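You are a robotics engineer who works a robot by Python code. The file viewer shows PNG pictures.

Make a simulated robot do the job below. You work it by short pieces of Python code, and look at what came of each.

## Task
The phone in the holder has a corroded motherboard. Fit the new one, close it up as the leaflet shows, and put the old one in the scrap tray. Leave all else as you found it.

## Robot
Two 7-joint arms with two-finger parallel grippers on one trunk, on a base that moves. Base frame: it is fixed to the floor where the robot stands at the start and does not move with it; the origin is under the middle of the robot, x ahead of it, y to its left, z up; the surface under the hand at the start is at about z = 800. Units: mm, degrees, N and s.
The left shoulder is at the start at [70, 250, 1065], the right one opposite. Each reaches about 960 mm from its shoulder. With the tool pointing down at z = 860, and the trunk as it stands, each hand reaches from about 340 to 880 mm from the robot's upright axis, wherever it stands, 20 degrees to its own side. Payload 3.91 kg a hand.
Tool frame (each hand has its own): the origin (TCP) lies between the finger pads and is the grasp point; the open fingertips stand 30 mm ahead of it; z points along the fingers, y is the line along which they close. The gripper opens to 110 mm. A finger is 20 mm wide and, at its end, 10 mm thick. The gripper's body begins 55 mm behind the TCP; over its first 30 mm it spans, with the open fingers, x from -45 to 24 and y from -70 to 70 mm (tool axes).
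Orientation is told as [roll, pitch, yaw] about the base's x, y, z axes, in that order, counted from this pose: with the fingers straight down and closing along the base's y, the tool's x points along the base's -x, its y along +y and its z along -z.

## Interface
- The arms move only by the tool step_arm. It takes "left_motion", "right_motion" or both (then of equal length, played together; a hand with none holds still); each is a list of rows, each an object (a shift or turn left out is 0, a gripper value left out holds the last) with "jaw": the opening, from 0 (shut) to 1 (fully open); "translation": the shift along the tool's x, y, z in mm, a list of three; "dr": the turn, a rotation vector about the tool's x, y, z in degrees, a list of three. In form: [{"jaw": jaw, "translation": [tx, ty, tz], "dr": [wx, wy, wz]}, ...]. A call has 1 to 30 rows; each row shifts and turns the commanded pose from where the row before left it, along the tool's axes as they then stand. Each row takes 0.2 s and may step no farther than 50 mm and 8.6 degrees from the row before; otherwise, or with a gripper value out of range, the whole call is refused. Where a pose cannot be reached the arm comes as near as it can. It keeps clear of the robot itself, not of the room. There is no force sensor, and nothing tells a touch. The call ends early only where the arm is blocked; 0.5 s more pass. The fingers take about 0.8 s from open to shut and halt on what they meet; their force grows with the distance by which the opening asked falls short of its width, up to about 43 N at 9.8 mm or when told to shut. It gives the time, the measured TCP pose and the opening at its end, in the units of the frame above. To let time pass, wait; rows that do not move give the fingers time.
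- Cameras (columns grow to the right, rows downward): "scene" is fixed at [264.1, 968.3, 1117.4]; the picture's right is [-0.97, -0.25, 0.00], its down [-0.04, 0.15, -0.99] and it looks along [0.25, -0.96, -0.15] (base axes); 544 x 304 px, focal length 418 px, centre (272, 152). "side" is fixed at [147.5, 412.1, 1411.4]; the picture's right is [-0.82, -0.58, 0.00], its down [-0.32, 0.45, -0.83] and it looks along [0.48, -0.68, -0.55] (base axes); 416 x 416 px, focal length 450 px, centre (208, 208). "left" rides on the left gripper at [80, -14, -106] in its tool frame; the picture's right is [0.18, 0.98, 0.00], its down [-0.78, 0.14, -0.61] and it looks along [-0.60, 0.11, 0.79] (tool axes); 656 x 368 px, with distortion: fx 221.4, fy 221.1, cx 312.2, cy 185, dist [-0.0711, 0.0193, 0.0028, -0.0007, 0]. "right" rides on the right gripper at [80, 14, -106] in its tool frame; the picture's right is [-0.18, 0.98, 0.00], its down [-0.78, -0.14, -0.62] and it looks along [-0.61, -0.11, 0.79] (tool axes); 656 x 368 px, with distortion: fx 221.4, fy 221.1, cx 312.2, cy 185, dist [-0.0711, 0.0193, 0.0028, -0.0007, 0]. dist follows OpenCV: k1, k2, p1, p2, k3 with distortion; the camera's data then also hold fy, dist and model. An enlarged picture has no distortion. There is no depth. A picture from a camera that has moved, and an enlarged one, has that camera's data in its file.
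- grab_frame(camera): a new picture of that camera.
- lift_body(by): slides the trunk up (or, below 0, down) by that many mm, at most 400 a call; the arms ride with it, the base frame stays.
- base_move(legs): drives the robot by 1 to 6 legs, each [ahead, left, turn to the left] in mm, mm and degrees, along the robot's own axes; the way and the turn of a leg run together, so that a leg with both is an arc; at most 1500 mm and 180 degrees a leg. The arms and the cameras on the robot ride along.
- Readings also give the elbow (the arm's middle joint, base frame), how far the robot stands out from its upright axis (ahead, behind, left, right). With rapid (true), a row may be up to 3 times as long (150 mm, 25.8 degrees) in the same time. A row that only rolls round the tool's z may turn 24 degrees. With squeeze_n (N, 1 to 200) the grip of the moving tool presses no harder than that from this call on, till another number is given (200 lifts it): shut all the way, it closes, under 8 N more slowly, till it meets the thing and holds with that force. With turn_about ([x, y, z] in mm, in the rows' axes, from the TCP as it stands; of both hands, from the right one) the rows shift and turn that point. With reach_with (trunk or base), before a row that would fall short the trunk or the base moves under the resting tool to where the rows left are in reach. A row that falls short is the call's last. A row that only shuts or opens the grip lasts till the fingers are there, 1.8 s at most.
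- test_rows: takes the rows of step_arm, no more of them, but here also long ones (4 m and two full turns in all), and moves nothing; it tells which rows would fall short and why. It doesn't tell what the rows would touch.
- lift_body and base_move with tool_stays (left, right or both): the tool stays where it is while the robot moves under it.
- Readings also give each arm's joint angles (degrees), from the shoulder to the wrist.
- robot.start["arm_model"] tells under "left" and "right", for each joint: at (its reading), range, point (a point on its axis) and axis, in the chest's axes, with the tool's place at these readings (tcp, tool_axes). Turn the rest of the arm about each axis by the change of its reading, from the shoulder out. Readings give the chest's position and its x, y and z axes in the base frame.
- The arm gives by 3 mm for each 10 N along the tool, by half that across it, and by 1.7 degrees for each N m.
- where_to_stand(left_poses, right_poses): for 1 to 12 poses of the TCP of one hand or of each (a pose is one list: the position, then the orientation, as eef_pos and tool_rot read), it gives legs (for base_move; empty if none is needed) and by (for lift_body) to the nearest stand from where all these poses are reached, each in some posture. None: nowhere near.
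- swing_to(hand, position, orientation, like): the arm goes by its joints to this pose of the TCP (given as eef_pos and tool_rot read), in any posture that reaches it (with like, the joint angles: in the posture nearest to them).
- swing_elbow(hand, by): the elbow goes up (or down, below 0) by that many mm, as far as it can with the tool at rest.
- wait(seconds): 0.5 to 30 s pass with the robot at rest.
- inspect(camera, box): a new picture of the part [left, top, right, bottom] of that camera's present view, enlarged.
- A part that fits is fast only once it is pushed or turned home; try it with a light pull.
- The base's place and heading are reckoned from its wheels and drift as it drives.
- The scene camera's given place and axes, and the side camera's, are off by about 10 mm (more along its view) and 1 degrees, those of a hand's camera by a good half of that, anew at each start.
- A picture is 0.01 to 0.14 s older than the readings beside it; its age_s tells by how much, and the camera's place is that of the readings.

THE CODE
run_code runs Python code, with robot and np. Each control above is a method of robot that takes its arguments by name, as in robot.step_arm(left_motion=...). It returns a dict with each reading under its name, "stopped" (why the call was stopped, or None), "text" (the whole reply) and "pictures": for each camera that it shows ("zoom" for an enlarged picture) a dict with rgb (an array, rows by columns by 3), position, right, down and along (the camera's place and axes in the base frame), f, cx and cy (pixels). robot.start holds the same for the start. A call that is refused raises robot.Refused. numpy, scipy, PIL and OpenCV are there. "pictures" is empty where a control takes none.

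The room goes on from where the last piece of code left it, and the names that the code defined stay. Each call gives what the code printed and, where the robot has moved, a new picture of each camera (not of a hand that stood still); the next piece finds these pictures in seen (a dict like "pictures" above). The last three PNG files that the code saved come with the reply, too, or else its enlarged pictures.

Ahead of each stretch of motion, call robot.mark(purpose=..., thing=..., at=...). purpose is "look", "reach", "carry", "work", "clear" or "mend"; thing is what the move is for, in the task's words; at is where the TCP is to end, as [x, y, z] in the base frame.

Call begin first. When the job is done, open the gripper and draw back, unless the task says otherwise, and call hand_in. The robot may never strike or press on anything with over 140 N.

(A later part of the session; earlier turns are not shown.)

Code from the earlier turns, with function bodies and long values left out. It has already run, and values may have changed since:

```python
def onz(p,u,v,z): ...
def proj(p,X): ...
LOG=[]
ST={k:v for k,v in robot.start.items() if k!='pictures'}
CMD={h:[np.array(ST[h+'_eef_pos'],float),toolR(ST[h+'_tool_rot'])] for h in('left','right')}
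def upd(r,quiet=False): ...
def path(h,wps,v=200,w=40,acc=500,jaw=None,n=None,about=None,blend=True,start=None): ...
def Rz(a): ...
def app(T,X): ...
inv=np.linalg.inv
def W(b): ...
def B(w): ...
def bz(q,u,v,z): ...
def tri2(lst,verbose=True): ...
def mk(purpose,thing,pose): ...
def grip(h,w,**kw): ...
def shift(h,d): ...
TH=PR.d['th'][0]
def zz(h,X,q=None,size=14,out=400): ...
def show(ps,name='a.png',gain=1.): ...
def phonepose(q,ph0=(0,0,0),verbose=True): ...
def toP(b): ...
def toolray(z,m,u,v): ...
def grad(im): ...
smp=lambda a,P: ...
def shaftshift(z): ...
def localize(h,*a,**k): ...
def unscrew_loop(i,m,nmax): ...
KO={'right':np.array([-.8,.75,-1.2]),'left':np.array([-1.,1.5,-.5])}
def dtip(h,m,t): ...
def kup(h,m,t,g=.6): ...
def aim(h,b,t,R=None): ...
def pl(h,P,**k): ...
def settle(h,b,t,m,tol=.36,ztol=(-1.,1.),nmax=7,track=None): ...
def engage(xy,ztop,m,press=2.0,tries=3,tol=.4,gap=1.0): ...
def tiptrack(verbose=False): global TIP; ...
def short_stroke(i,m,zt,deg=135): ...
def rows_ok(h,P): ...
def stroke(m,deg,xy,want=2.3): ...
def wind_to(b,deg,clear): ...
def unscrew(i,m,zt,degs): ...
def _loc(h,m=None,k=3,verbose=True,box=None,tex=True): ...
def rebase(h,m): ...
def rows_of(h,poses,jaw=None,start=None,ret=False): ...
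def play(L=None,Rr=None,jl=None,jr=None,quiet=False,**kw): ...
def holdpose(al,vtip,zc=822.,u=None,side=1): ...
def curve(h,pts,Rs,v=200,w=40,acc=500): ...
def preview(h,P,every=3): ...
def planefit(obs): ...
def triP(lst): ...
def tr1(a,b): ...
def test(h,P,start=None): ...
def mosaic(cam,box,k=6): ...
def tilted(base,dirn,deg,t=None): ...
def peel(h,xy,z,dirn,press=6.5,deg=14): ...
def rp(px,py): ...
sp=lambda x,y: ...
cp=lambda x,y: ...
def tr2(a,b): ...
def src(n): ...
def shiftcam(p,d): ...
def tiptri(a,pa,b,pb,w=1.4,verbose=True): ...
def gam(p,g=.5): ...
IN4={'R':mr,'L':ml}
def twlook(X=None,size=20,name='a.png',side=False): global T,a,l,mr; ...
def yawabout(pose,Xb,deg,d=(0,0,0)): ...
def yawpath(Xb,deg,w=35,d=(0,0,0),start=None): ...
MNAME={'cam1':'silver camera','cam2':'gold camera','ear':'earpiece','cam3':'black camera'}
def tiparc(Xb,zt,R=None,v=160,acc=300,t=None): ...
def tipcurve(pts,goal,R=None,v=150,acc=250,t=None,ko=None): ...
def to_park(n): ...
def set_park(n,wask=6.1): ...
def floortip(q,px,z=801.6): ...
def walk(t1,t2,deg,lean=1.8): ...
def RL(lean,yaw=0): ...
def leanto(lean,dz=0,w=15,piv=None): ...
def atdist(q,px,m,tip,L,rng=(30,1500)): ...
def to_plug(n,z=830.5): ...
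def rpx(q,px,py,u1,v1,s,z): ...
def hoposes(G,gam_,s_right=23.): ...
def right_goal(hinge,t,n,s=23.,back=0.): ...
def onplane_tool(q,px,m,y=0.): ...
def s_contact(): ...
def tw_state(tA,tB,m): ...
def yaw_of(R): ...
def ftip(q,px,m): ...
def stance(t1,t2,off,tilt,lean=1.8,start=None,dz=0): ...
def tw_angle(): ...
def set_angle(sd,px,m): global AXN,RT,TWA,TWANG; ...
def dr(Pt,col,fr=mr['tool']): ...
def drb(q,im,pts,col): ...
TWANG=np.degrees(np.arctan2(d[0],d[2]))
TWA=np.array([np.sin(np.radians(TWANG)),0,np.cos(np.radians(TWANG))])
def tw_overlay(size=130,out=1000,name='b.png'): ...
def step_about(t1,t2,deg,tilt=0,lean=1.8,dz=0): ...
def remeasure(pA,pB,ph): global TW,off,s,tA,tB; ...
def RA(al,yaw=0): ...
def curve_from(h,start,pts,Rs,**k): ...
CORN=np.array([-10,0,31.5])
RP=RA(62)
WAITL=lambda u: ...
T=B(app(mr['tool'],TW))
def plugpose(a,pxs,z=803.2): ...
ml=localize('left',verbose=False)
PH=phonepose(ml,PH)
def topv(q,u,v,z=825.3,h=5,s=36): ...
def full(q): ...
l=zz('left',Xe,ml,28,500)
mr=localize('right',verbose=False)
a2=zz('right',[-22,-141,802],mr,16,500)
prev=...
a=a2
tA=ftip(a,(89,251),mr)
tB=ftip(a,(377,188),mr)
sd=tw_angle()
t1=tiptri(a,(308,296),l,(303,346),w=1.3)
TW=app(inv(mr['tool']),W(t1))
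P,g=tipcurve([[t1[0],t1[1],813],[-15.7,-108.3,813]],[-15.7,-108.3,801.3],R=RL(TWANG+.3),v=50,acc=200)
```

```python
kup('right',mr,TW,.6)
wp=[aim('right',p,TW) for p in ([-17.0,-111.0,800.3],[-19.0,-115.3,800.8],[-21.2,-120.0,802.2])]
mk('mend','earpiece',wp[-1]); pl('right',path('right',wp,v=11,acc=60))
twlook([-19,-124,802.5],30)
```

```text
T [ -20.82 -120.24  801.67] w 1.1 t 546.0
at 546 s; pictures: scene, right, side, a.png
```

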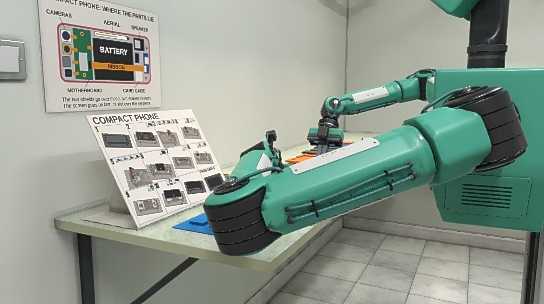

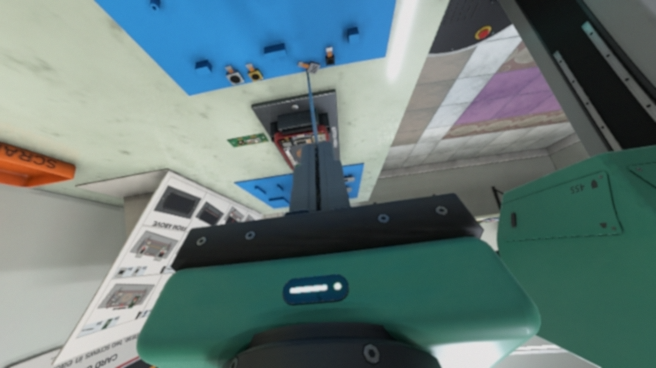

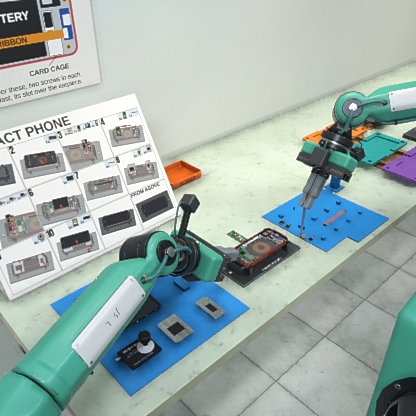

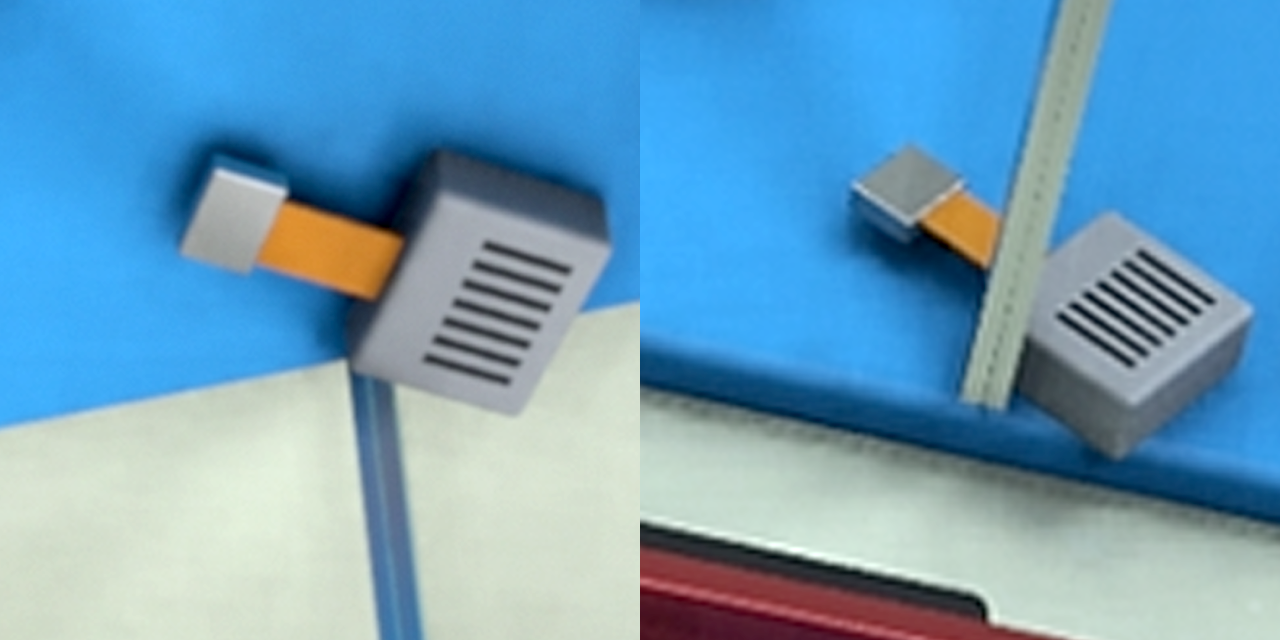

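```python
pcen,pyaw=plugpose(a,[(181,254),(216,170),(289,190),(247,275)])
bc=np.array([bz(a,*p,804.2) for p in [(354,366),(441,192),(611,246),(517,414)]]); print(bc.round(2)); d=bc.mean(0)-pcen; byaw=np.degrees(np.arctan2(-d[0],d[1])); print(byaw,np.linalg.norm(d[:2]))
c=B(app(mr['tool'],TW)); ax_=np.array([-np.sin(np.radians(byaw)),np.cos(np.radians(byaw)),0])
tg_=pcen-.5*ax_; tg_[2]=806.5
KO['right']=np.array([0.5,-0.6,0.4])
g=aim('right',tg_,TW,RL(TWANG+.4,byaw))
wp=[aim('right',c+[.6,1.3,8.5],TW),aim('right',tg_+[0,0,4],TW,RL(TWANG+.4,byaw*.9)),g]
P=path('right',wp,v=30,w=40,acc=150,about=TW); print([B(p+R@TW).round(1).tolist() for p,R in P]); preview('right',P,2)
```

```text
[[-13.49, -129.72, 803.13], [-15.94, -133.71, 803.13], [-18.93, -131.92, 803.13], [-16.21, -127.88, 803.13]] centre [ -16.14 -130.8   803.13] yaw 57.3 57.5
[[ -20.23 -122.59  804.13]
 [ -25.66 -131.12  804.13]
 [ -32.87 -126.41  804.13]
 [ -27.39 -117.91  804.14]]
58.782495808544695 12.153693435367378
[[-21.3, -119.1, 804.4], [-20.7, -118.4, 809.8], [-20.0, -120.2, 809.8], [-19.4, -122.0, 809.9], [-18.7, -123.8, 809.9], [-18.0, -125.6, 810.0], [-17.4, -127.4, 810.0], [-16.7, -129.2, 810.1], [-16.2, -130.5, 808.7], [-16.2, -130.5, 806.1]]
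every row is in reach
[-47. 109.  40. 114. -50.  57. 117.] 0.0 [ -21. -135.  911.] [[-310.0, -460.0, 1151.0], [-22.0, -244.0, 1067.0]]
[-50. 111.  42. 111. -46.  62. 108.] 0.0 [ -18. -136.  916.] [[-296.0, -453.0, 1157.0], [-2.0, -244.0, 1072.0]]
[-54. 116.  45. 105. -42.  70.  92.] 0.0 [ -12. -139.  916.] [[-267.0, -438.0, 1164.0], [32.0, -238.0, 1072.0]]
[-58. 121.  47. 100. -41.  79.  78.] 0.0 [  -7. -140.  916.] [[-238.0, -419.0, 1170.0], [62.0, -224.0, 1072.0]]
[-60. 125.  49.  96. -41.  86.  65.] 0.0 [  -3. -140.  915.] [[-211.0, -398.0, 1175.0], [86.0, -202.0, 1071.0]]
at 546 s; pictures: scene, side
```

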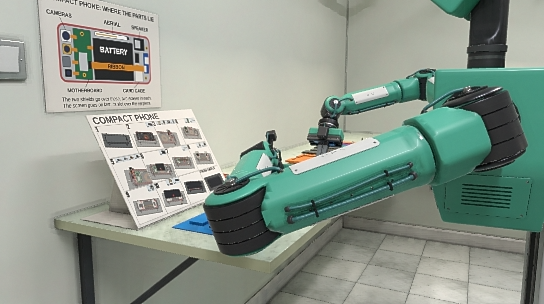

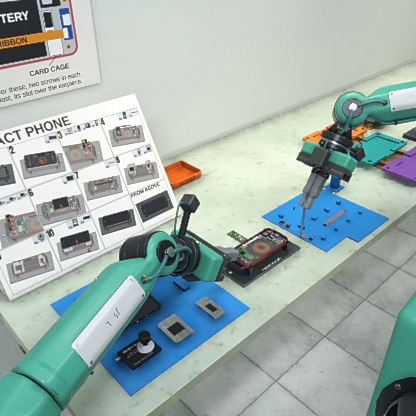

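```python
def tipdir(): return np.degrees(np.arcsin((Rz(-TH)@mr['tool'][:3,:3]@TWA)[:2])).round(2)
mk('reach','earpiece',g); pl('right',P)
twlook([pcen[0],pcen[1],804],20); print(tipdir(),yaw_of(mr['tool'][:3,:3]),dtip('right',mr,TW))
```

```text
T [ -15.47 -131.34  806.  ] w 1.1 t 548.5
[-0.2  -0.36] 59.139607038902 [ 0.79095466 -0.8188526  -0.06321034]
at 548 s; pictures: scene, right, side, a.png
```

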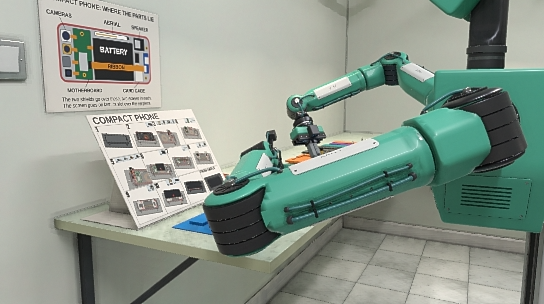

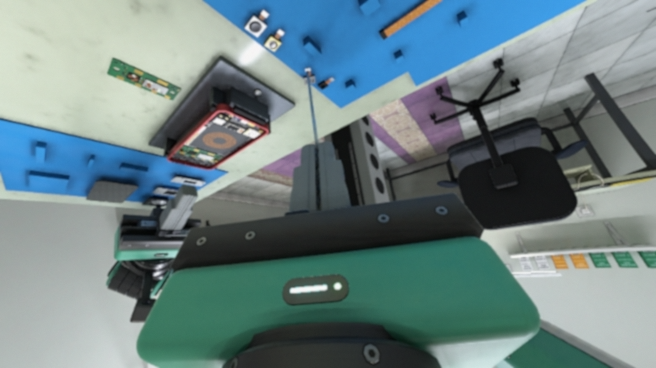

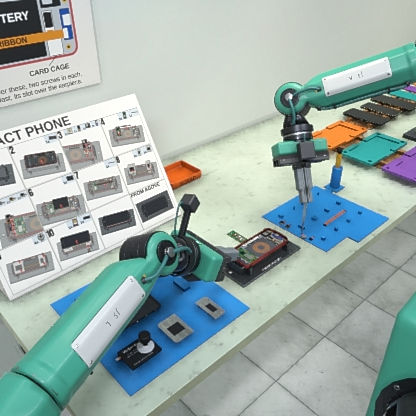

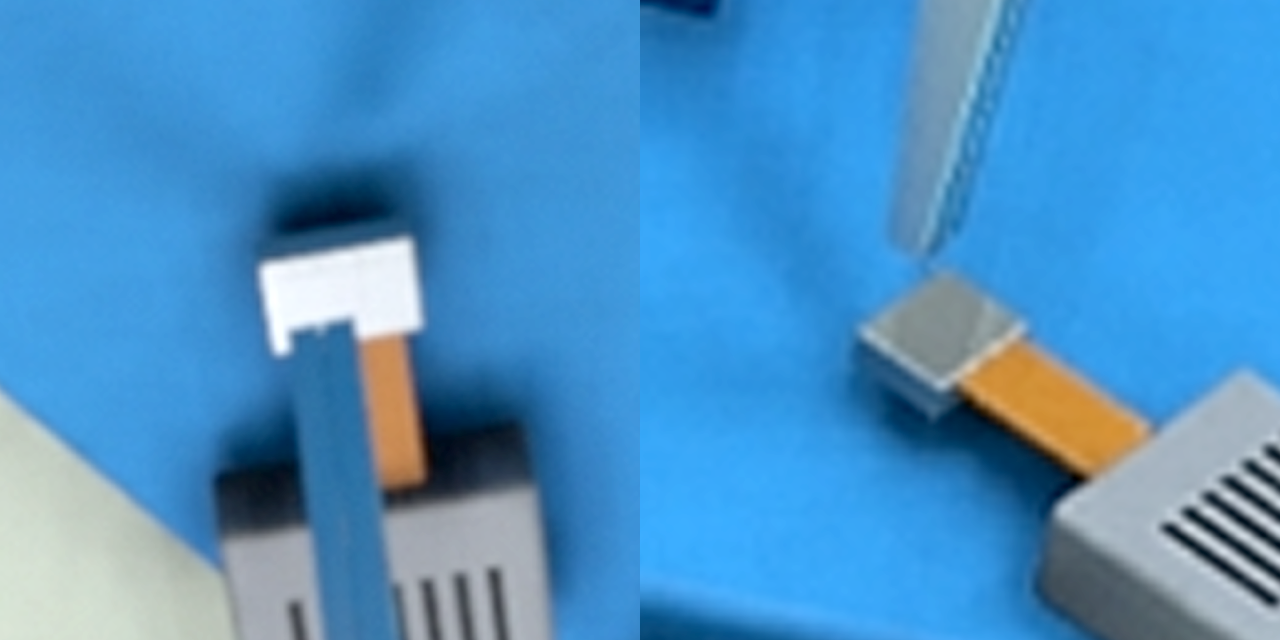

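```python
pcen,pyaw=plugpose(a,[(259,263),(412,236),(424,331),(274,354)])
for pa,pb in [((259,263),(221,331)),((412,236),(301,270)),((424,331),(389,329)),((274,354),(297,390))]: tri2([(a,*pa),(l,*pb)])
ax_=np.array([-np.sin(np.radians(byaw)),np.cos(np.radians(byaw)),0]); wd_=np.array([ax_[1],-ax_[0],0])
print('tip px expected',proj(a,app(mr['tool'],TW)-Rz(TH)@ax_*.65), proj(l,app(mr['tool'],TW)+Rz(TH)@(ax_*.65+wd_)))
tg_=pcen-.4*ax_; tg_[2]=804.1
mr,e,n=settle('right',tg_,TW,mr,tol=.5,ztol=(-.7,.7),nmax=3); print(e,n)
twlook([pcen[0],pcen[1],803.5],20); print(tipdir())
```

```text
[[-13.83, -130.4, 803.13], [-16.48, -134.42, 803.13], [-19.53, -132.37, 803.13], [-16.79, -128.44, 803.13]] centre [ -16.66 -131.41  803.13] yaw 55.9 56.3
B [ -13.38 -130.51  803.33] miss [0.25, 0.25]
B [ -15.85 -134.49  803.27] miss [0.42, 0.42]
B [ -18.8  -132.51  803.38] miss [0.43, 0.43]
B [ -16.07 -128.6   803.41] miss [0.41, 0.41]
tip px expected [322.26847716 331.15064584] [312.64249215 267.53051201]
[-0.01410793 -0.56676034 -0.24404238] 3
T [ -16.3  -131.05  804.34] w 1.1 t 550.3
[-0.3  -0.23]
at 550 s; pictures: scene, side, a.png
```

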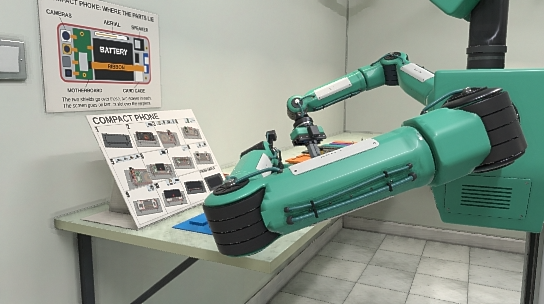

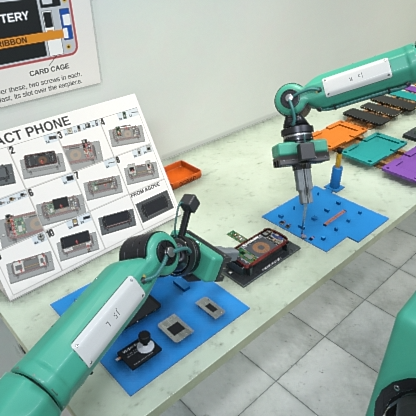

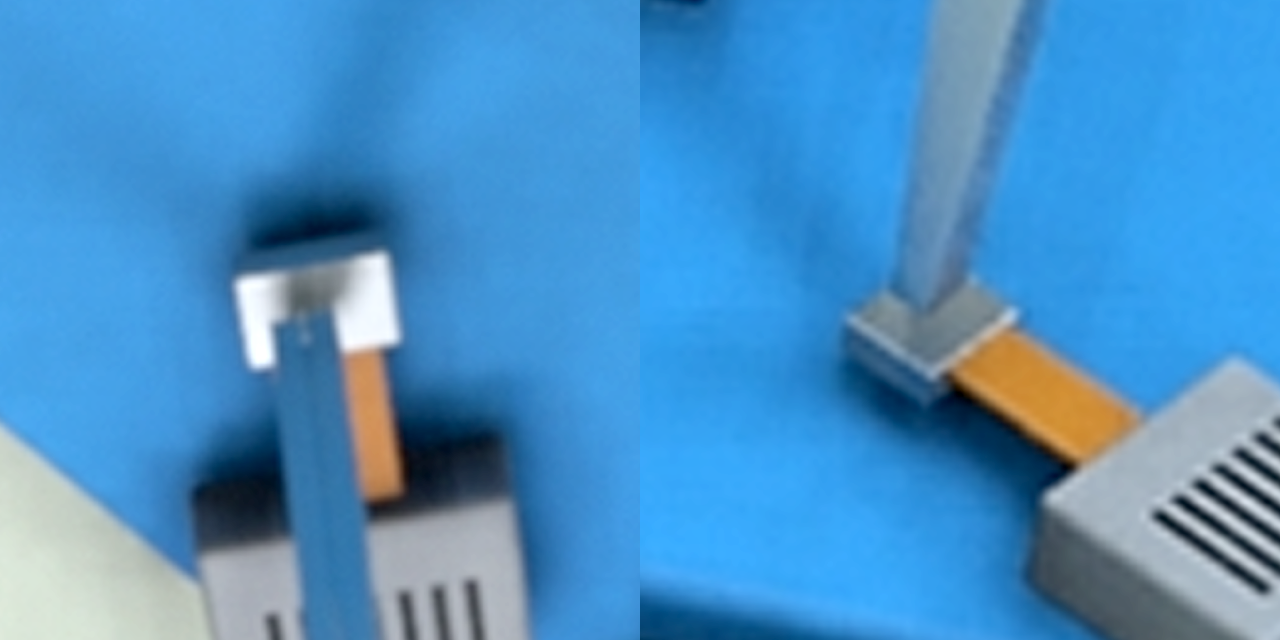

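```python
grip('right',3.45)
twlook([pcen[0],pcen[1],802.5],20)
```

```text
right t 551.5 pos [ 457.6 -391.1  911. ] rot [0.5, -34.8, 136.9] w 2.2 err [-3.2 -0.8  0.9] [-0.38  0.17 -0.19] q [-54.3, 129.4, 39.4, 97.0, -37.8, 83.8, 59.0]
T [ -15.92 -131.64  803.89] w 2.2 t 551.5
at 552 s; pictures: scene, side, a.png
```

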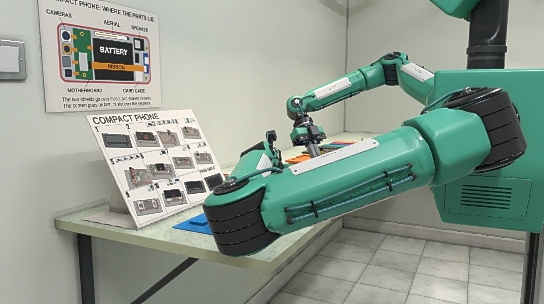

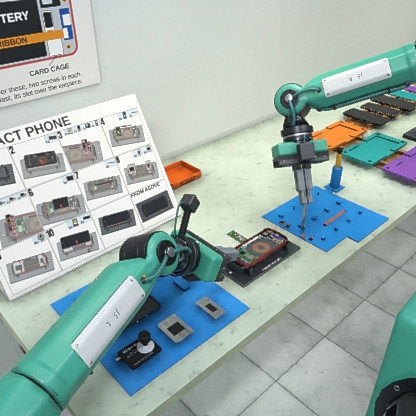

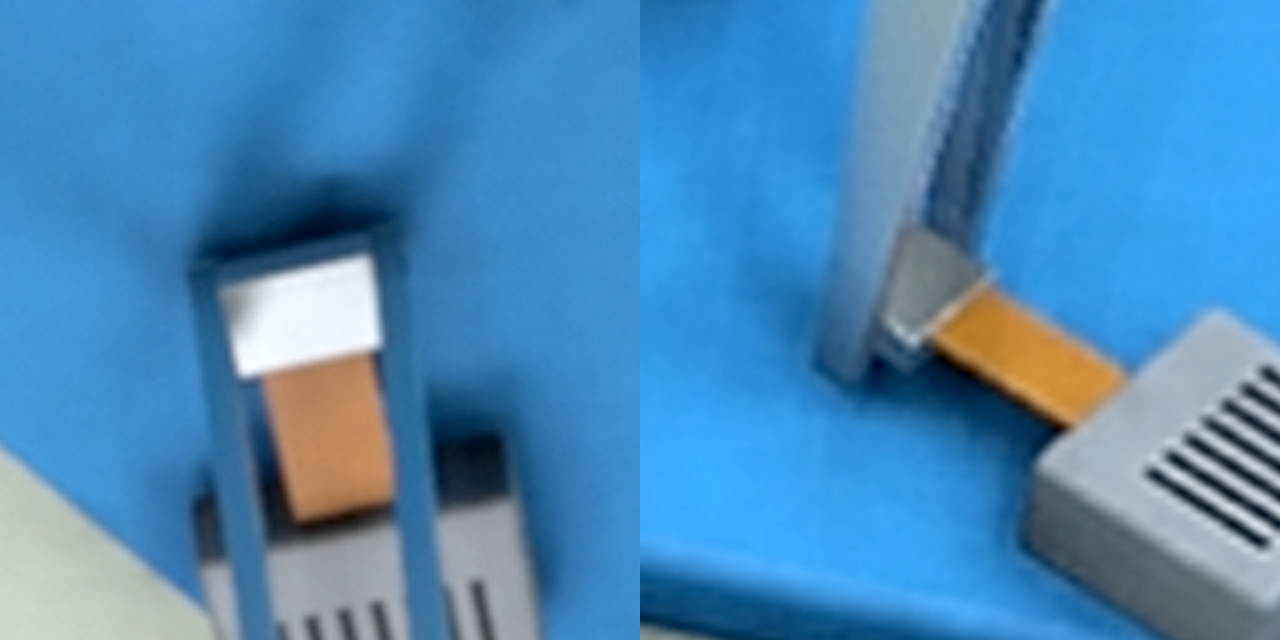

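```python
print(LOG[-1]['st']['text'][:200])
r=robot.wait(seconds=0.5); upd(r); print(ST['right_width'],ST['time_s'])
twlook([pcen[0],pcen[1],802.5],20)
```

```text
time_s: 551.5
left_eef_pos: [502.7, -148.6, 873.2]
left_tool_rot: [0.5, 62.0, 78.8]
left_width: 0.0
left_joint angles: [68.3, 30.9, -78.3, 106.5, -77.8, 38.8, -34.2]
left_elbow: [454.9, 375.7, 936.3]

4.3 552.1
T [ -16.01 -131.43  804.56] w 4.3 t 552.1
at 552 s; pictures: scene, side, a.png
```

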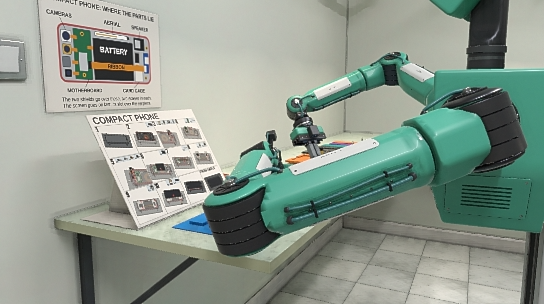

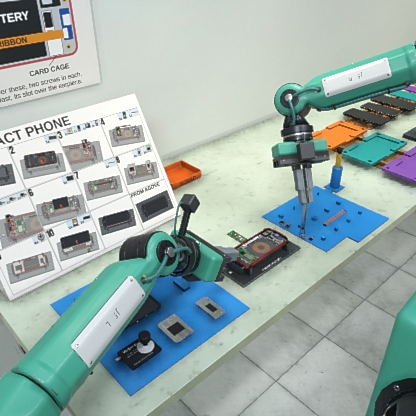

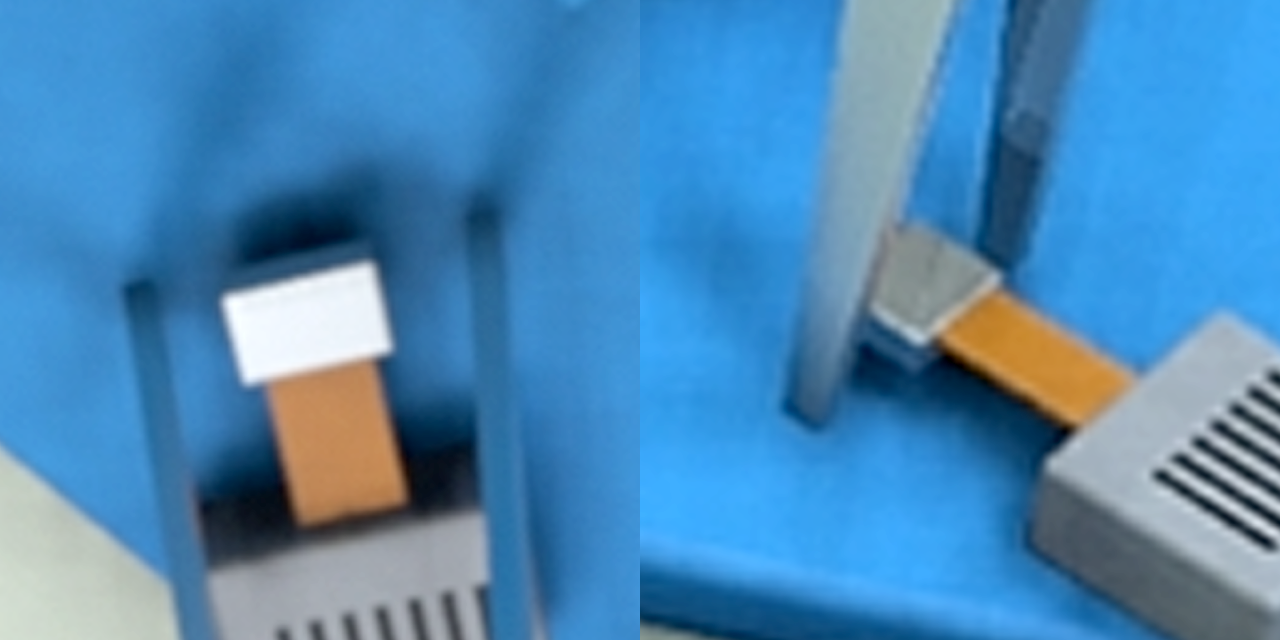

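```python
def twlook(X=None,size=20,name='a.png',side=False,relocl=True):
    global mr,ml,a,l,T
    mr=localize('right',verbose=False); T=B(app(mr['tool'],TW)); X=np.array(X,float)
    if not side and relocl: ml=localize('left',verbose=False)
    print('T',T.round(2),'w',ST['right_width'],'t',ST['time_s'])
    a=zz('right',X,mr,size,640); l=zz('side',X,None,size,640) if side else zz('left',X,ml,size,640)
    show([gam(a,.8),gam(l,.8)],name)
tA=ftip(a,(142,289),mr); tB=ftip(a,(485,208),mr)
pcen,pyaw=plugpose(a,[(221,298),(374,261),(393,351),(243,387)])
ax_=np.array([-np.sin(np.radians(pyaw)),np.cos(np.radians(pyaw)),0]); wd_=np.array([ax_[1],-ax_[0],0])
print([(round((t-pcen)@wd_,2),round((t-pcen)@ax_,2)) for t in (tA,tB)],yaw_of(mr['tool'][:3,:3]))
s,g_,off=tw_state(tA,tB,mr)
if all(abs((t-pcen)@ax_)<1.25 for t in (tA,tB)):
    g=shift('right',[0,0,-2.3]); pl('right',path('right',[g],v=12))
    grip('right',0,squeeze_n=4); grip('right',0,squeeze_n=200)
    twlook([pcen[0],pcen[1],802.5],20)
```

```text
[[-13.3, -130.14, 803.13], [-15.66, -134.38, 803.13], [-18.71, -132.59, 803.13], [-16.36, -128.36, 803.13]] centre [ -16.01 -131.37  803.13] yaw 60.9 59.7
[(np.float64(4.88), np.float64(-0.62)), (np.float64(-6.02), np.float64(-0.54))] 58.98449665379088
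s 24.7 gap 9.9 N 0.162 w 4.33 pad-tips [ 0.4  0.9 83.9]
right t 554.4 pos [ 459.3 -392.4  909.2] rot [0.4, -34.8, 137.0] w 2.9 err [-1.5 -2.2  1.4] [-0.32  0.12 -0.14] q [-54.4, 129.4, 39.2, 96.9, -37.7, 83.7, 58.7]
right t 554.9 pos [ 458.5 -393.1  910.7] rot [0.2, -35.0, 137.1] w 1.5 err [-2.3 -2.9  2.9] [-0.06  0.15 -0.16] q [-54.4, 129.3, 39.2, 96.8, -37.7, 83.7, 58.6]
T [ -16.22 -132.4   801.99] w 1.5 t 554.9
at 555 s; pictures: scene, side, a.png
```

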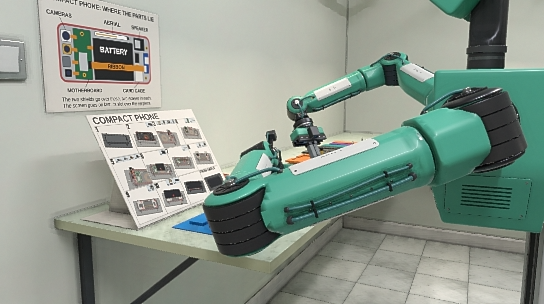

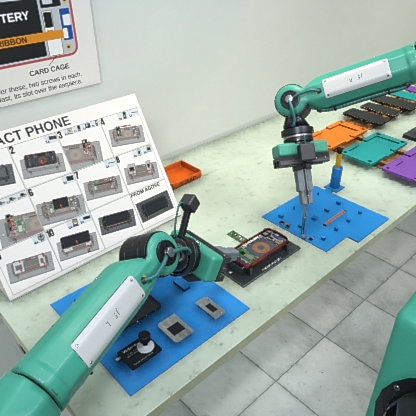

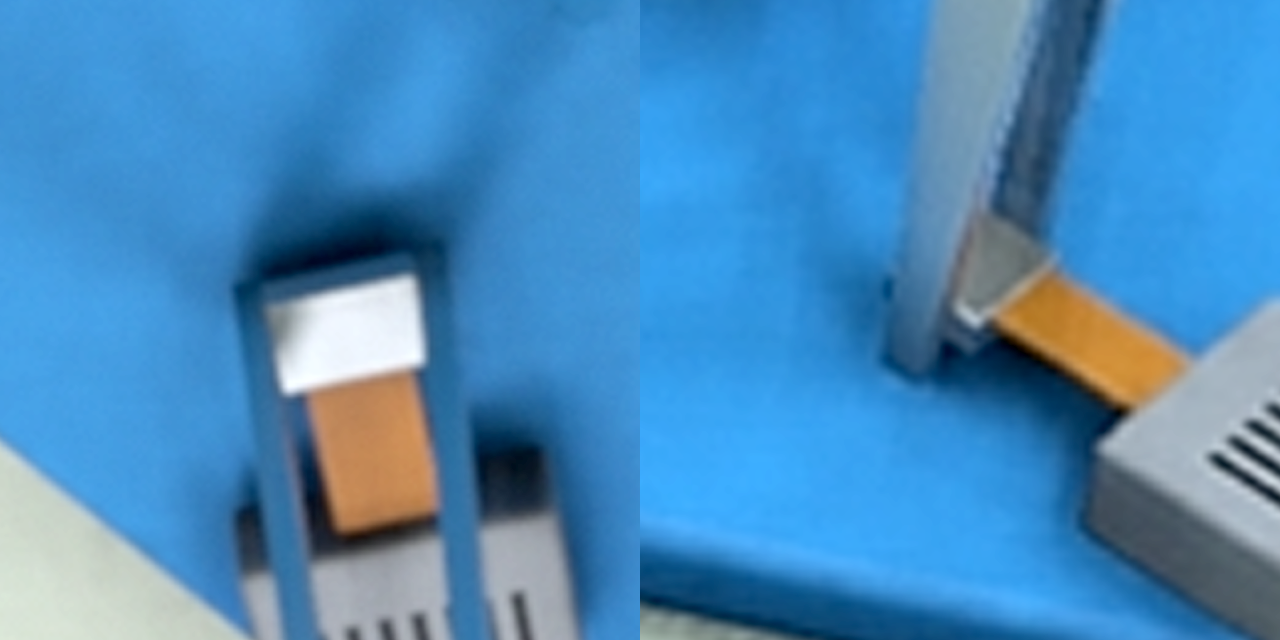

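```python
tA=ftip(a,(251,285),mr); tB=ftip(a,(430,243),mr); print(tA,tB)
TW=app(inv(mr['tool']),W((tA+tB)/2)); print(TW); TW[1]=0
def to_seat(n,z=831.5,vt=44.4):
    c=B(app(mr['tool'],TW)); u=SEAT[n][0]
    P,g=tipcurve([[c[0],c[1],846],[u*.7+c[0]*.1,-30,846],[u,vt,846]],[u,vt,z],R=RL(TWANG+.5),ko=[-.6,-.3,-.2],v=130,acc=200)
    print([B(p+R@TW).round(0).tolist() for p,R in P])
    if test('right',P):
        mk('carry',MNAME[n],g); pl('right',P); twlook([u,50,830],26); print(tipdir())
SEAT={'cam1':[17.2,45.0],'cam2':[3.91,45.0],'ear':[-8.82,45.0],'cam3':[-20.41,45.0]}
to_seat('ear')
```

```text
[ -14.77392551 -129.85796767  801.52983071] [ -17.57677429 -134.83577906  801.52701342]
[47.91924495 -0.18958525 96.95579455]
[[-19.0, -132.0, 804.0], [-21.0, -134.0, 815.0], [-26.0, -136.0, 832.0], [-27.0, -119.0, 846.0], [-25.0, -99.0, 846.0], [-22.0, -82.0, 846.0], [-19.0, -64.0, 846.0], [-16.0, -47.0, 846.0], [-14.0, -31.0, 846.0], [-11.0, -14.0, 846.0], [-9.0, 2.0, 846.0], [-8.0, 24.0, 846.0], [-8.0, 41.0, 845.0], [-8.0, 45.0, 835.0], [-8.0, 45.0, 832.0]]
every row is in reach
T [ -7.11  44.23 831.98] w 1.4 t 558.2
[-0.21  0.28]
at 558 s; pictures: scene, right, side, a.png
```

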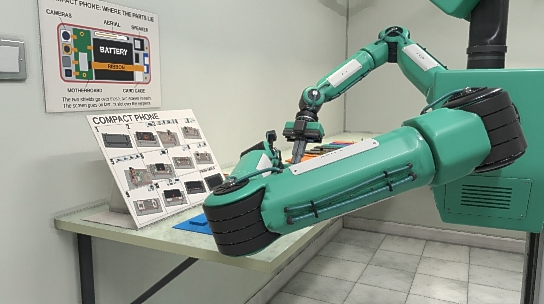

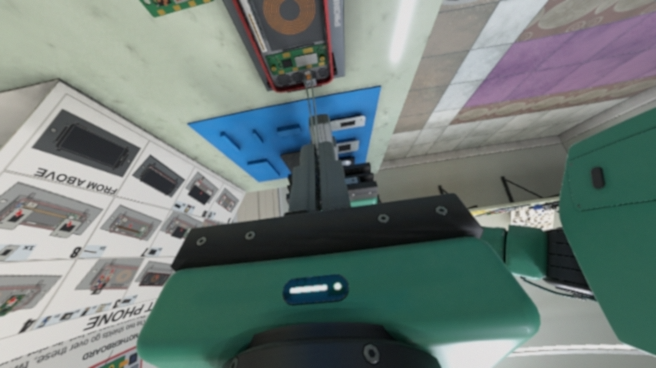

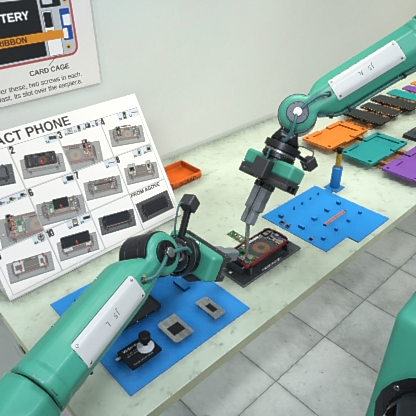

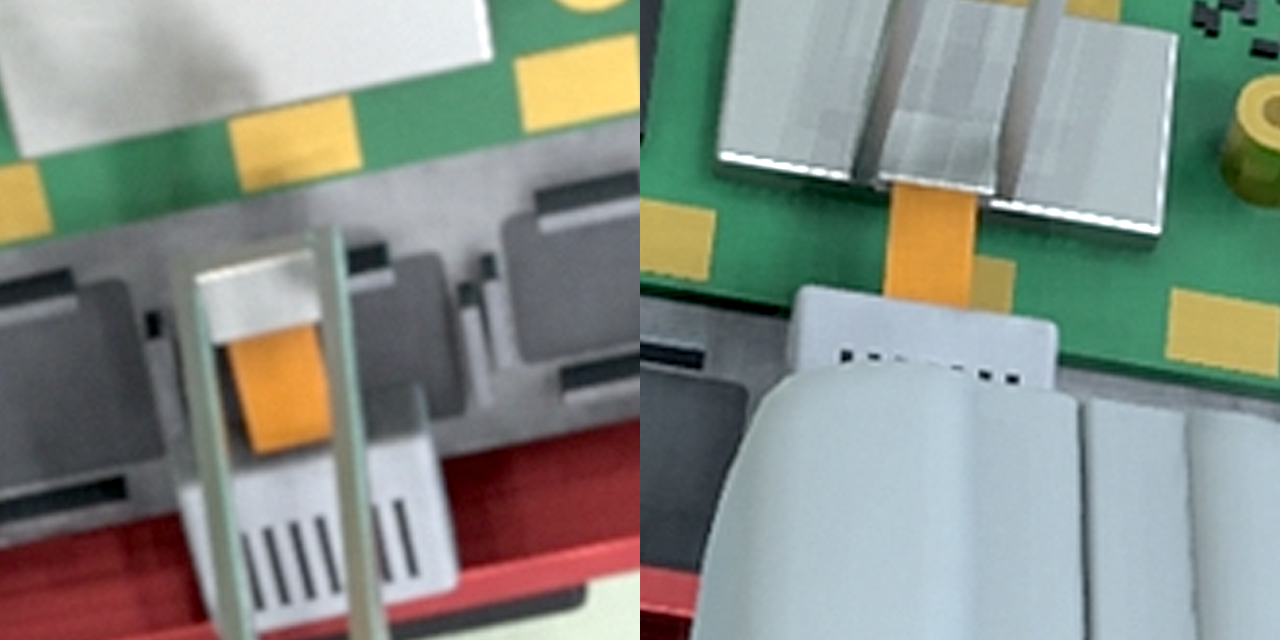

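```python
pc=np.array([B(tri2([(a,*pa),(l,*pb)])) for pa,pb in [((195,277),(251,110)),((311,249),(361,122)),((320,317),(354,190)),((211,343),(241,178))]])
bf=np.array([B(tri2([(a,*pa),(l,*pb)])) for pa,pb in [((180,485),(160,286)),((432,434),(419,324))]])
tA=tiptri(a,(183,255),l,(223,181),w=1.3); tB=tiptri(a,(324,228),l,(365,196),w=1.3)
print([bz(a,*p,bf[:,2].mean()).round(2) for p in [(215,634),(457,583)]])
print('pad',bz(a,295,143,825.3),bz(l,316,283,825.3)); PH=phonepose(ml,PH)
print(pc.mean(0),bf.mean(0),np.degrees(np.arctan2(*(bf[0]-bf[1])[[1,0]])),yaw_of(mr['tool'][:3,:3]))
```

```text
B [ -4.65  43.02 833.62] miss [0.12, 0.12]
B [ -9.23  42.75 833.7 ] miss [0.03, 0.03]
B [ -9.14  46.1  833.74] miss [0.12, 0.12]
B [ -4.63  46.38 833.63] miss [0.05, 0.05]
B [ -2.03  52.58 834.31] miss [0.08, 0.08]
B [-12.46  52.42 834.46] miss [0.14, 0.14]
B [ -4.12  44.54 831.54] miss [0.01, 0.01]
B [ -9.85  44.33 831.88] miss [0.08, 0.08]
[array([ -2.06,  61.02, 834.41]), array([-12.55,  60.86, 834.41])]
pad [ -8.98905179  45.65357561 825.32377773] [ -8.94168736  45.06446482 825.32346687]
 phone [ 0.06  0.12 -0.03] [('on', 28, np.float64(-0.03)), ('of', 30, np.float64(-0.1)), ('or', 18, np.float64(0.01)), ('il', 15, np.float64(-0.01))]
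[ -6.91482459  44.56213389 833.67346195] [ -7.24517978  52.50027475 834.38218589] 0.8828029375631139 0.09252442517331724
at 558 s; pictures: none, as the robot has not moved
```

```python
def retri(pairs,dR):
    a_=shiftcam(a,dR); return np.array([B(tri2([(a_,*pa),(l,*pb)],False)) for pa,pb in pairs])
dR=np.array([0.05,-0.59,0])
pc=retri([((195,277),(251,110)),((311,249),(361,122)),((320,317),(354,190)),((211,343),(241,178))],dR); bf=retri([((180,485),(160,286)),((432,434),(419,324))],dR)
print(pc.mean(0),bf.mean(0))
MP=app(inv(mr['tool']),W(pc.mean(0)-dR)); MB_=app(inv(mr['tool']),W(bf.mean(0)-dR)); print(MP,MB_,TW)
print('orig ear',[toP(B(unrect_pt)) if False else None for unrect_pt in []])
q=IN4['L']; 
for n,(x0,x1,y) in dict(cam3=(124,266,324),ear=(329,531,302),cam2=(586,779,346),cam1=(838,1059,365)).items():
    zt={'cam3':828.1,'ear':827.55,'cam2':828.45,'cam1':828.7}[n]
    pts=[B(onz(q,*proj(q,W(np.array([x/20-30,68-y/20,827.5]))),zt)) for x in(x0,x1)]; print(n,np.round(pts,2).tolist())
for n,(x0,x1,y0,y1) in dict(cam3=(155,250,421,490),ear=(385,481,421,490),cam2=(638,733,421,490),cam1=(902,997,421,490)).items():
    print(n,B(onz(q,*proj(q,W(np.array([(x0+x1)/40-30,68-(y0+y1)/40,827.5]))),826.5)).round(2))
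```

```text
[ -6.89403713  44.31453321 833.33516768] [ -7.22506435  52.26962899 834.0461743 ]
[46.58767068 -0.1621798  96.23003973] [ 39.65285163   0.15851336 100.19287948] [47.91924495  0.         96.95579455]
orig ear []
cam3 [[-23.63, 51.96, 828.13], [-16.56, 51.96, 828.13]]
ear [[-13.53, 52.92, 827.58], [-3.44, 52.92, 827.58]]
cam2 [[-0.59, 50.96, 828.48], [9.0, 50.96, 828.48]]
cam1 [[11.94, 50.09, 828.73], [22.89, 50.09, 828.73]]
cam3 [-20.12  44.93 826.52]
ear [ -8.52  44.93 826.52]
cam2 [  4.19  44.93 826.52]
cam1 [ 17.48  44.93 826.52]
at 558 s; pictures: none, as the robot has not moved
```

```python
Rn=Rz(-1.7)@CMD['right'][1]
BC=MB_+(MB_-MP)/np.linalg.norm(MB_-MP)*1.0
kup('right',mr,BC,.7)
zb=B(app(mr['tool'],BC))[2]-T[2]
tg_=np.array([-8.76,54.05,827.6+zb])-dR
g=aim('right',tg_,BC,Rn); mk('carry','earpiece',g); pl('right',path('right',[g],v=10,w=10,about=TW))
mr=localize('right',verbose=False)
mr,e,n=settle('right',tg_,BC,mr,tol=.4,ztol=(-1.,.7),nmax=2); print(e,n,B(app(mr['tool'],MP))+dR,B(app(mr['tool'],MB_))+dR)
twlook([-8.8,50,827],26)
```

```text
right loc n 11 3 24 med 0.05 0.03 0.21 sd 0.08 B [ -9.2   29.33 934.68] -cmd [ 0.48 -0.02  0.06] [-0.66  0.03  0.37]
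[0.04807622 0.43902063 0.07159446] 2 [ -8.65991753  44.64807561 828.95591927] [ -8.79160254  52.61439954 829.60322161]
right loc n 11 3 24 med 0.05 0.04 0.21 sd 0.08 B [ -9.25  29.4  934.69] -cmd [0.43 0.06 0.07] [-0.68  0.01  0.37]
T [ -8.91  44.6  827.61] w 1.4 t 559.7
at 560 s; pictures: scene, right, side, a.png
```

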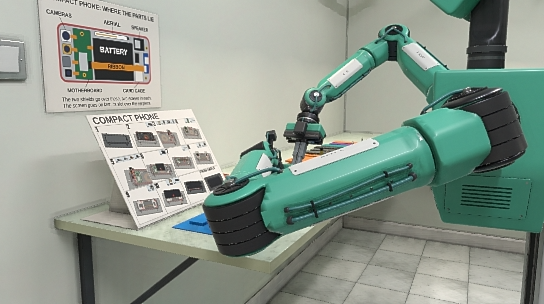

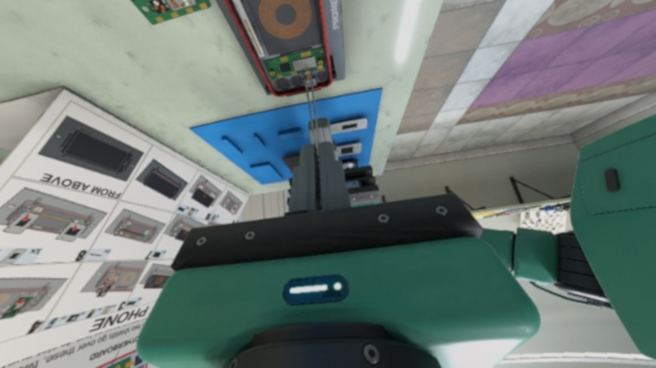

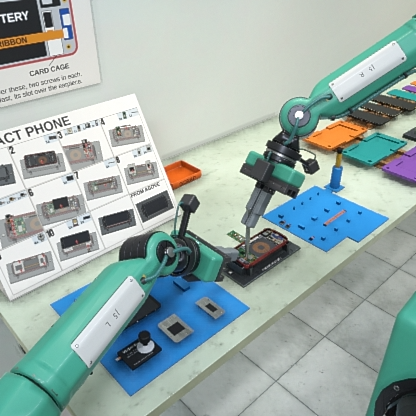

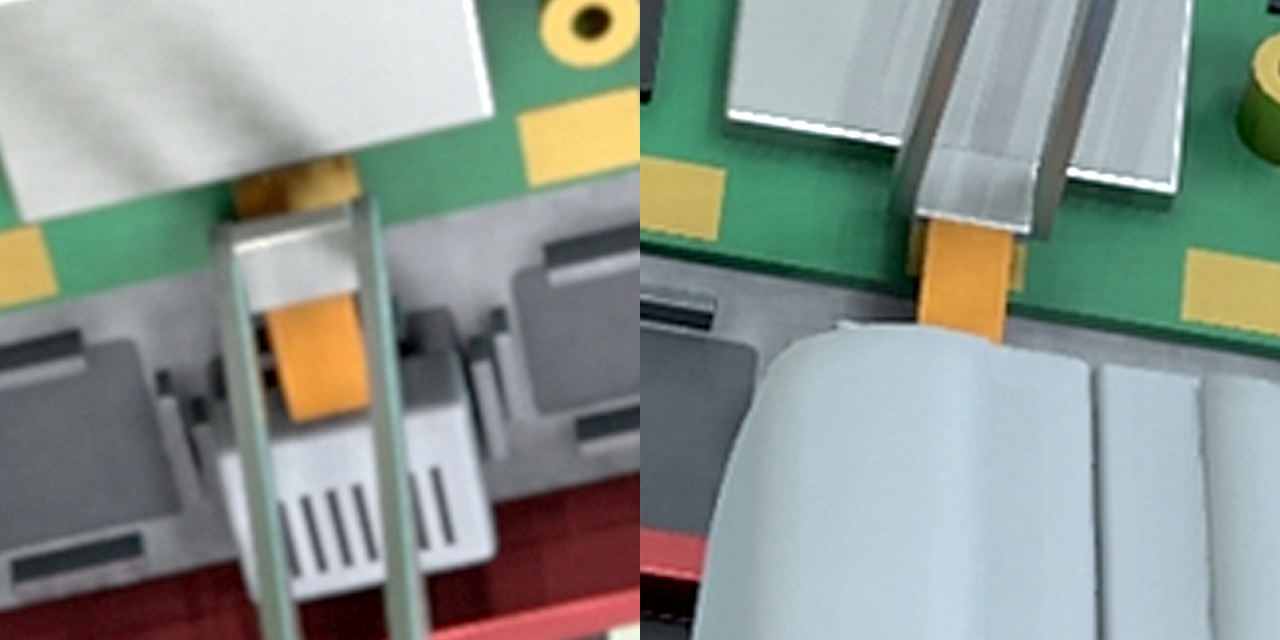

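```python
def bias(pairs,z): 
    d=np.mean([bz(l,*pb,z)-bz(a,*pa,z) for pa,pb in pairs],0); d[2]=0; print('bias',d.round(2)); return d
dR=bias([((518,116),(546,249)),((532,187),(540,321))],825.3)
pc=retri([((236,251),(290,148)),((351,224),(398,158)),((360,290),(391,232)),((251,315),(279,217))],dR); print(pc.mean(0))
a_=shiftcam(a,dR); zt=pc.mean(0)[2]+.68
print([bz(a_,*p,zt).round(2).tolist() for p in [(220,456),(467,402)]],[bz(a_,*p,zt-.35).round(2).tolist() for p in [(252,603),(496,552)]])
print('pad cam3 by left',bz(l,546,249,825.3),bz(l,540,321,825.3))
```

```text
bias [ 0.07 -0.32  0.  ]
[ -8.70476084  44.97409201 829.08407155]
[[-3.67, 52.67, 829.79], [-14.02, 52.69, 829.79]] [[-3.26, 61.39, 829.45], [-13.9, 61.49, 829.45]]
pad cam3 by left [-18.04139909  43.59082647 825.32214081] [-18.05102788  47.15864552 825.32403999]
at 560 s; pictures: none, as the robot has not moved
```

```python
kup('right',mr,BC,.5); b_=B(app(mr['tool'],BC))
g=aim('right',b_+[0,0.4,-2.3],BC); pl('right',path('right',[g],v=6))
twlook([-8.8,50,826.5],26); print(B(app(mr['tool'],MP))+dR,dtip('right',mr,TW))
```

```text
T [ -8.82  45.15 825.76] w 1.4 t 560.7
[ -8.57849141  45.5222978  827.11176823] [ 0.37696156 -0.94870013  0.38508641]
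at 561 s; pictures: scene, side, a.png
```

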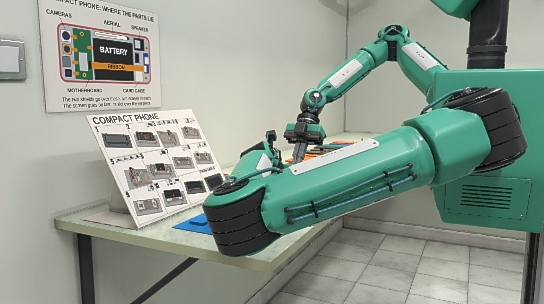

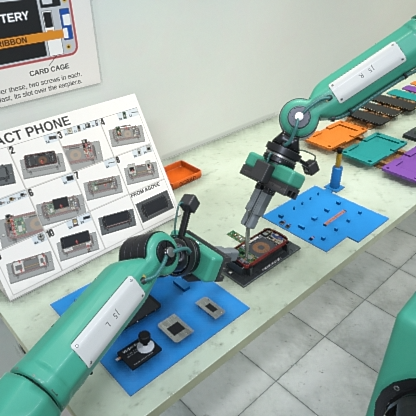

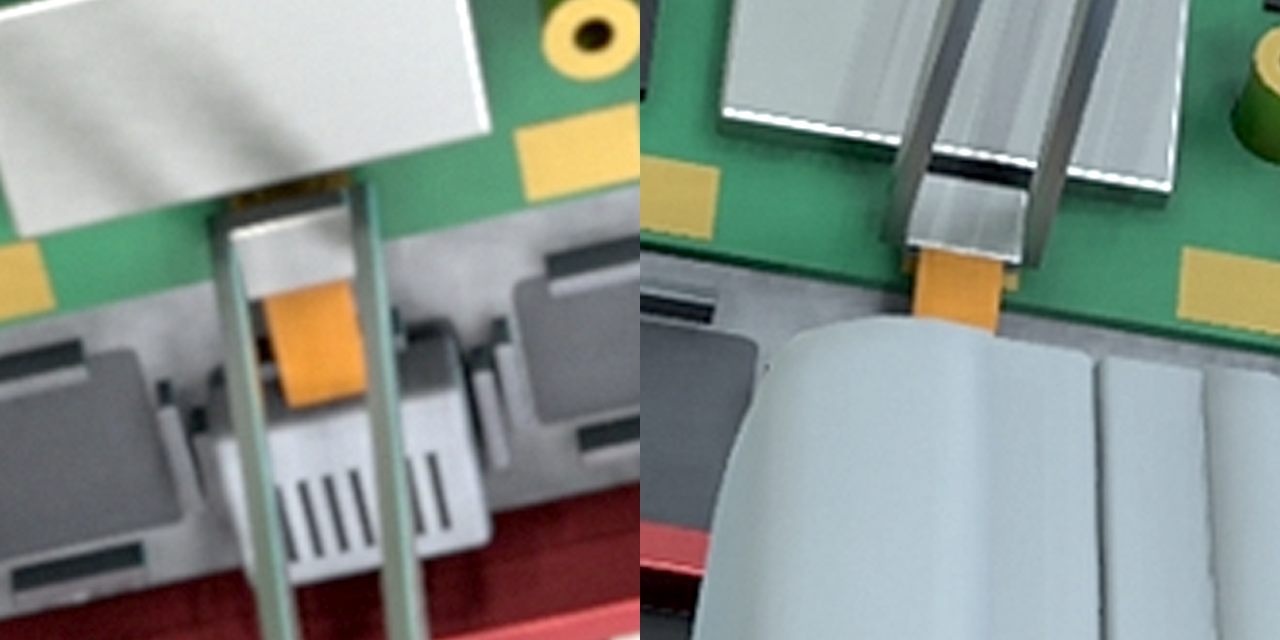

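```python
kup('left',ml,CORN,.8); print(KO['left'])
g=aim('left',[-8.8,58.3,831.3],CORN,RP); mk('work','earpiece',g)
P=path('left',[aim('left',[-8.8,60,836],CORN,RP),g],v=45,acc=150); pl('left',P)
ml=localize('left',verbose=False); mr=localize('right',verbose=False); print(B(app(ml['tool'],CORN)),B(app(ml['tool'],np.array([10,0,31.5]))),B(app(mr['tool'],TW)))
a=zz('right',[-8.8,52,834],mr,40,640); sd=zz('side',[-8.8,52,838],None,50,640); show([gam(a,.8),gam(sd,.8)],'a.png')
```

```text
[0.68775014 0.43617899 0.30440516]
right loc n 11 2 27 med 0.05 0.03 0.2 sd 0.08 B [ -9.72  29.41 932.74] -cmd [-0.05 -0.24  0.47] [-0.35 -0.16  0.01]
[ -9.43109104  59.1546777  830.42520984] [ -9.35500591  49.76725546 848.08506586] [ -8.94532534  45.21538387 825.7520176 ]
at 562 s; pictures: scene, left, side, a.png
```

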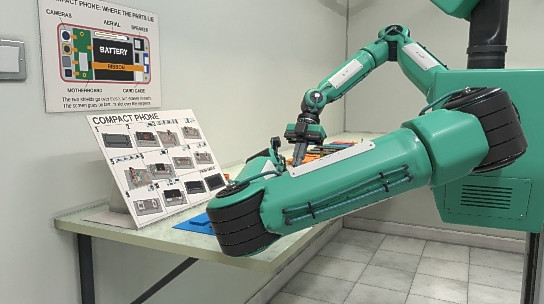

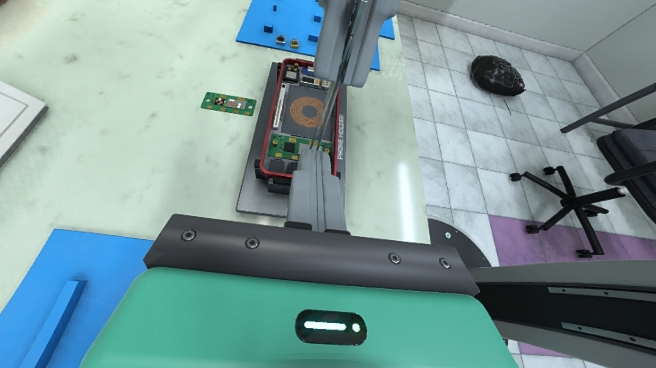

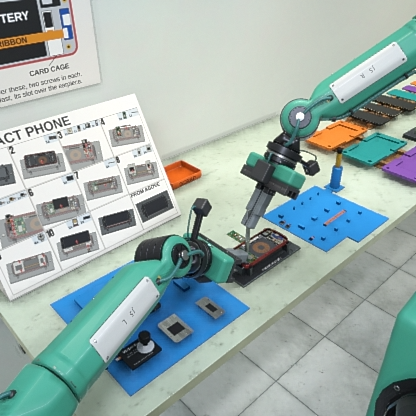

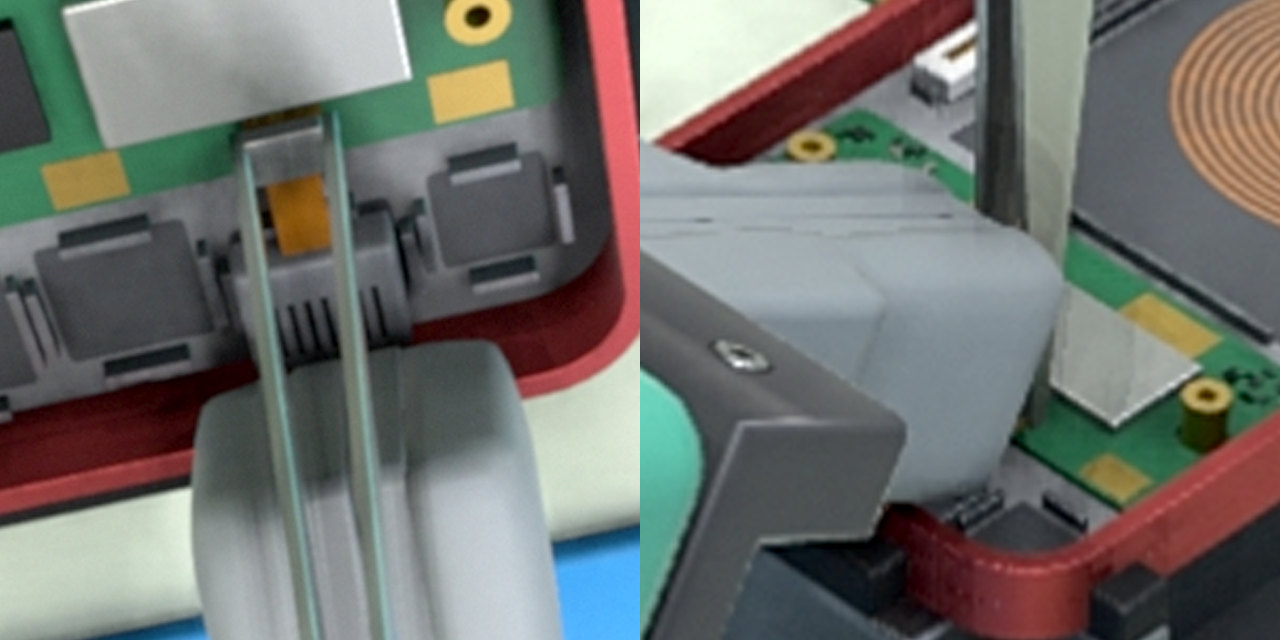

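```python
kup('left',ml,CORN,.6)
g=aim('left',[-8.8,57.3,826.3],CORN,RP)
pl('left',path('left',[aim('left',[-8.8,57.6,829.6],CORN,RP),g],v=8))
ml=localize('left',verbose=False); mr=localize('right',verbose=False); print(B(app(ml['tool'],CORN)),dtip('left',ml,CORN)-KO['left'],B(app(mr['tool'],TW)))
a=zz('right',[-8.8,50,827],mr,24,640); sd=zz('side',[-12,54,830],None,36,640); show([gam(a,.7),gam(sd,.7)],'a.png')
```

```text
[ -9.3787061   57.01036572 827.98363665] [-0.58139618 -0.29556538  1.64216145] [ -9.03104557  45.14301291 825.75354937]
at 563 s; pictures: scene, side, a.png
```

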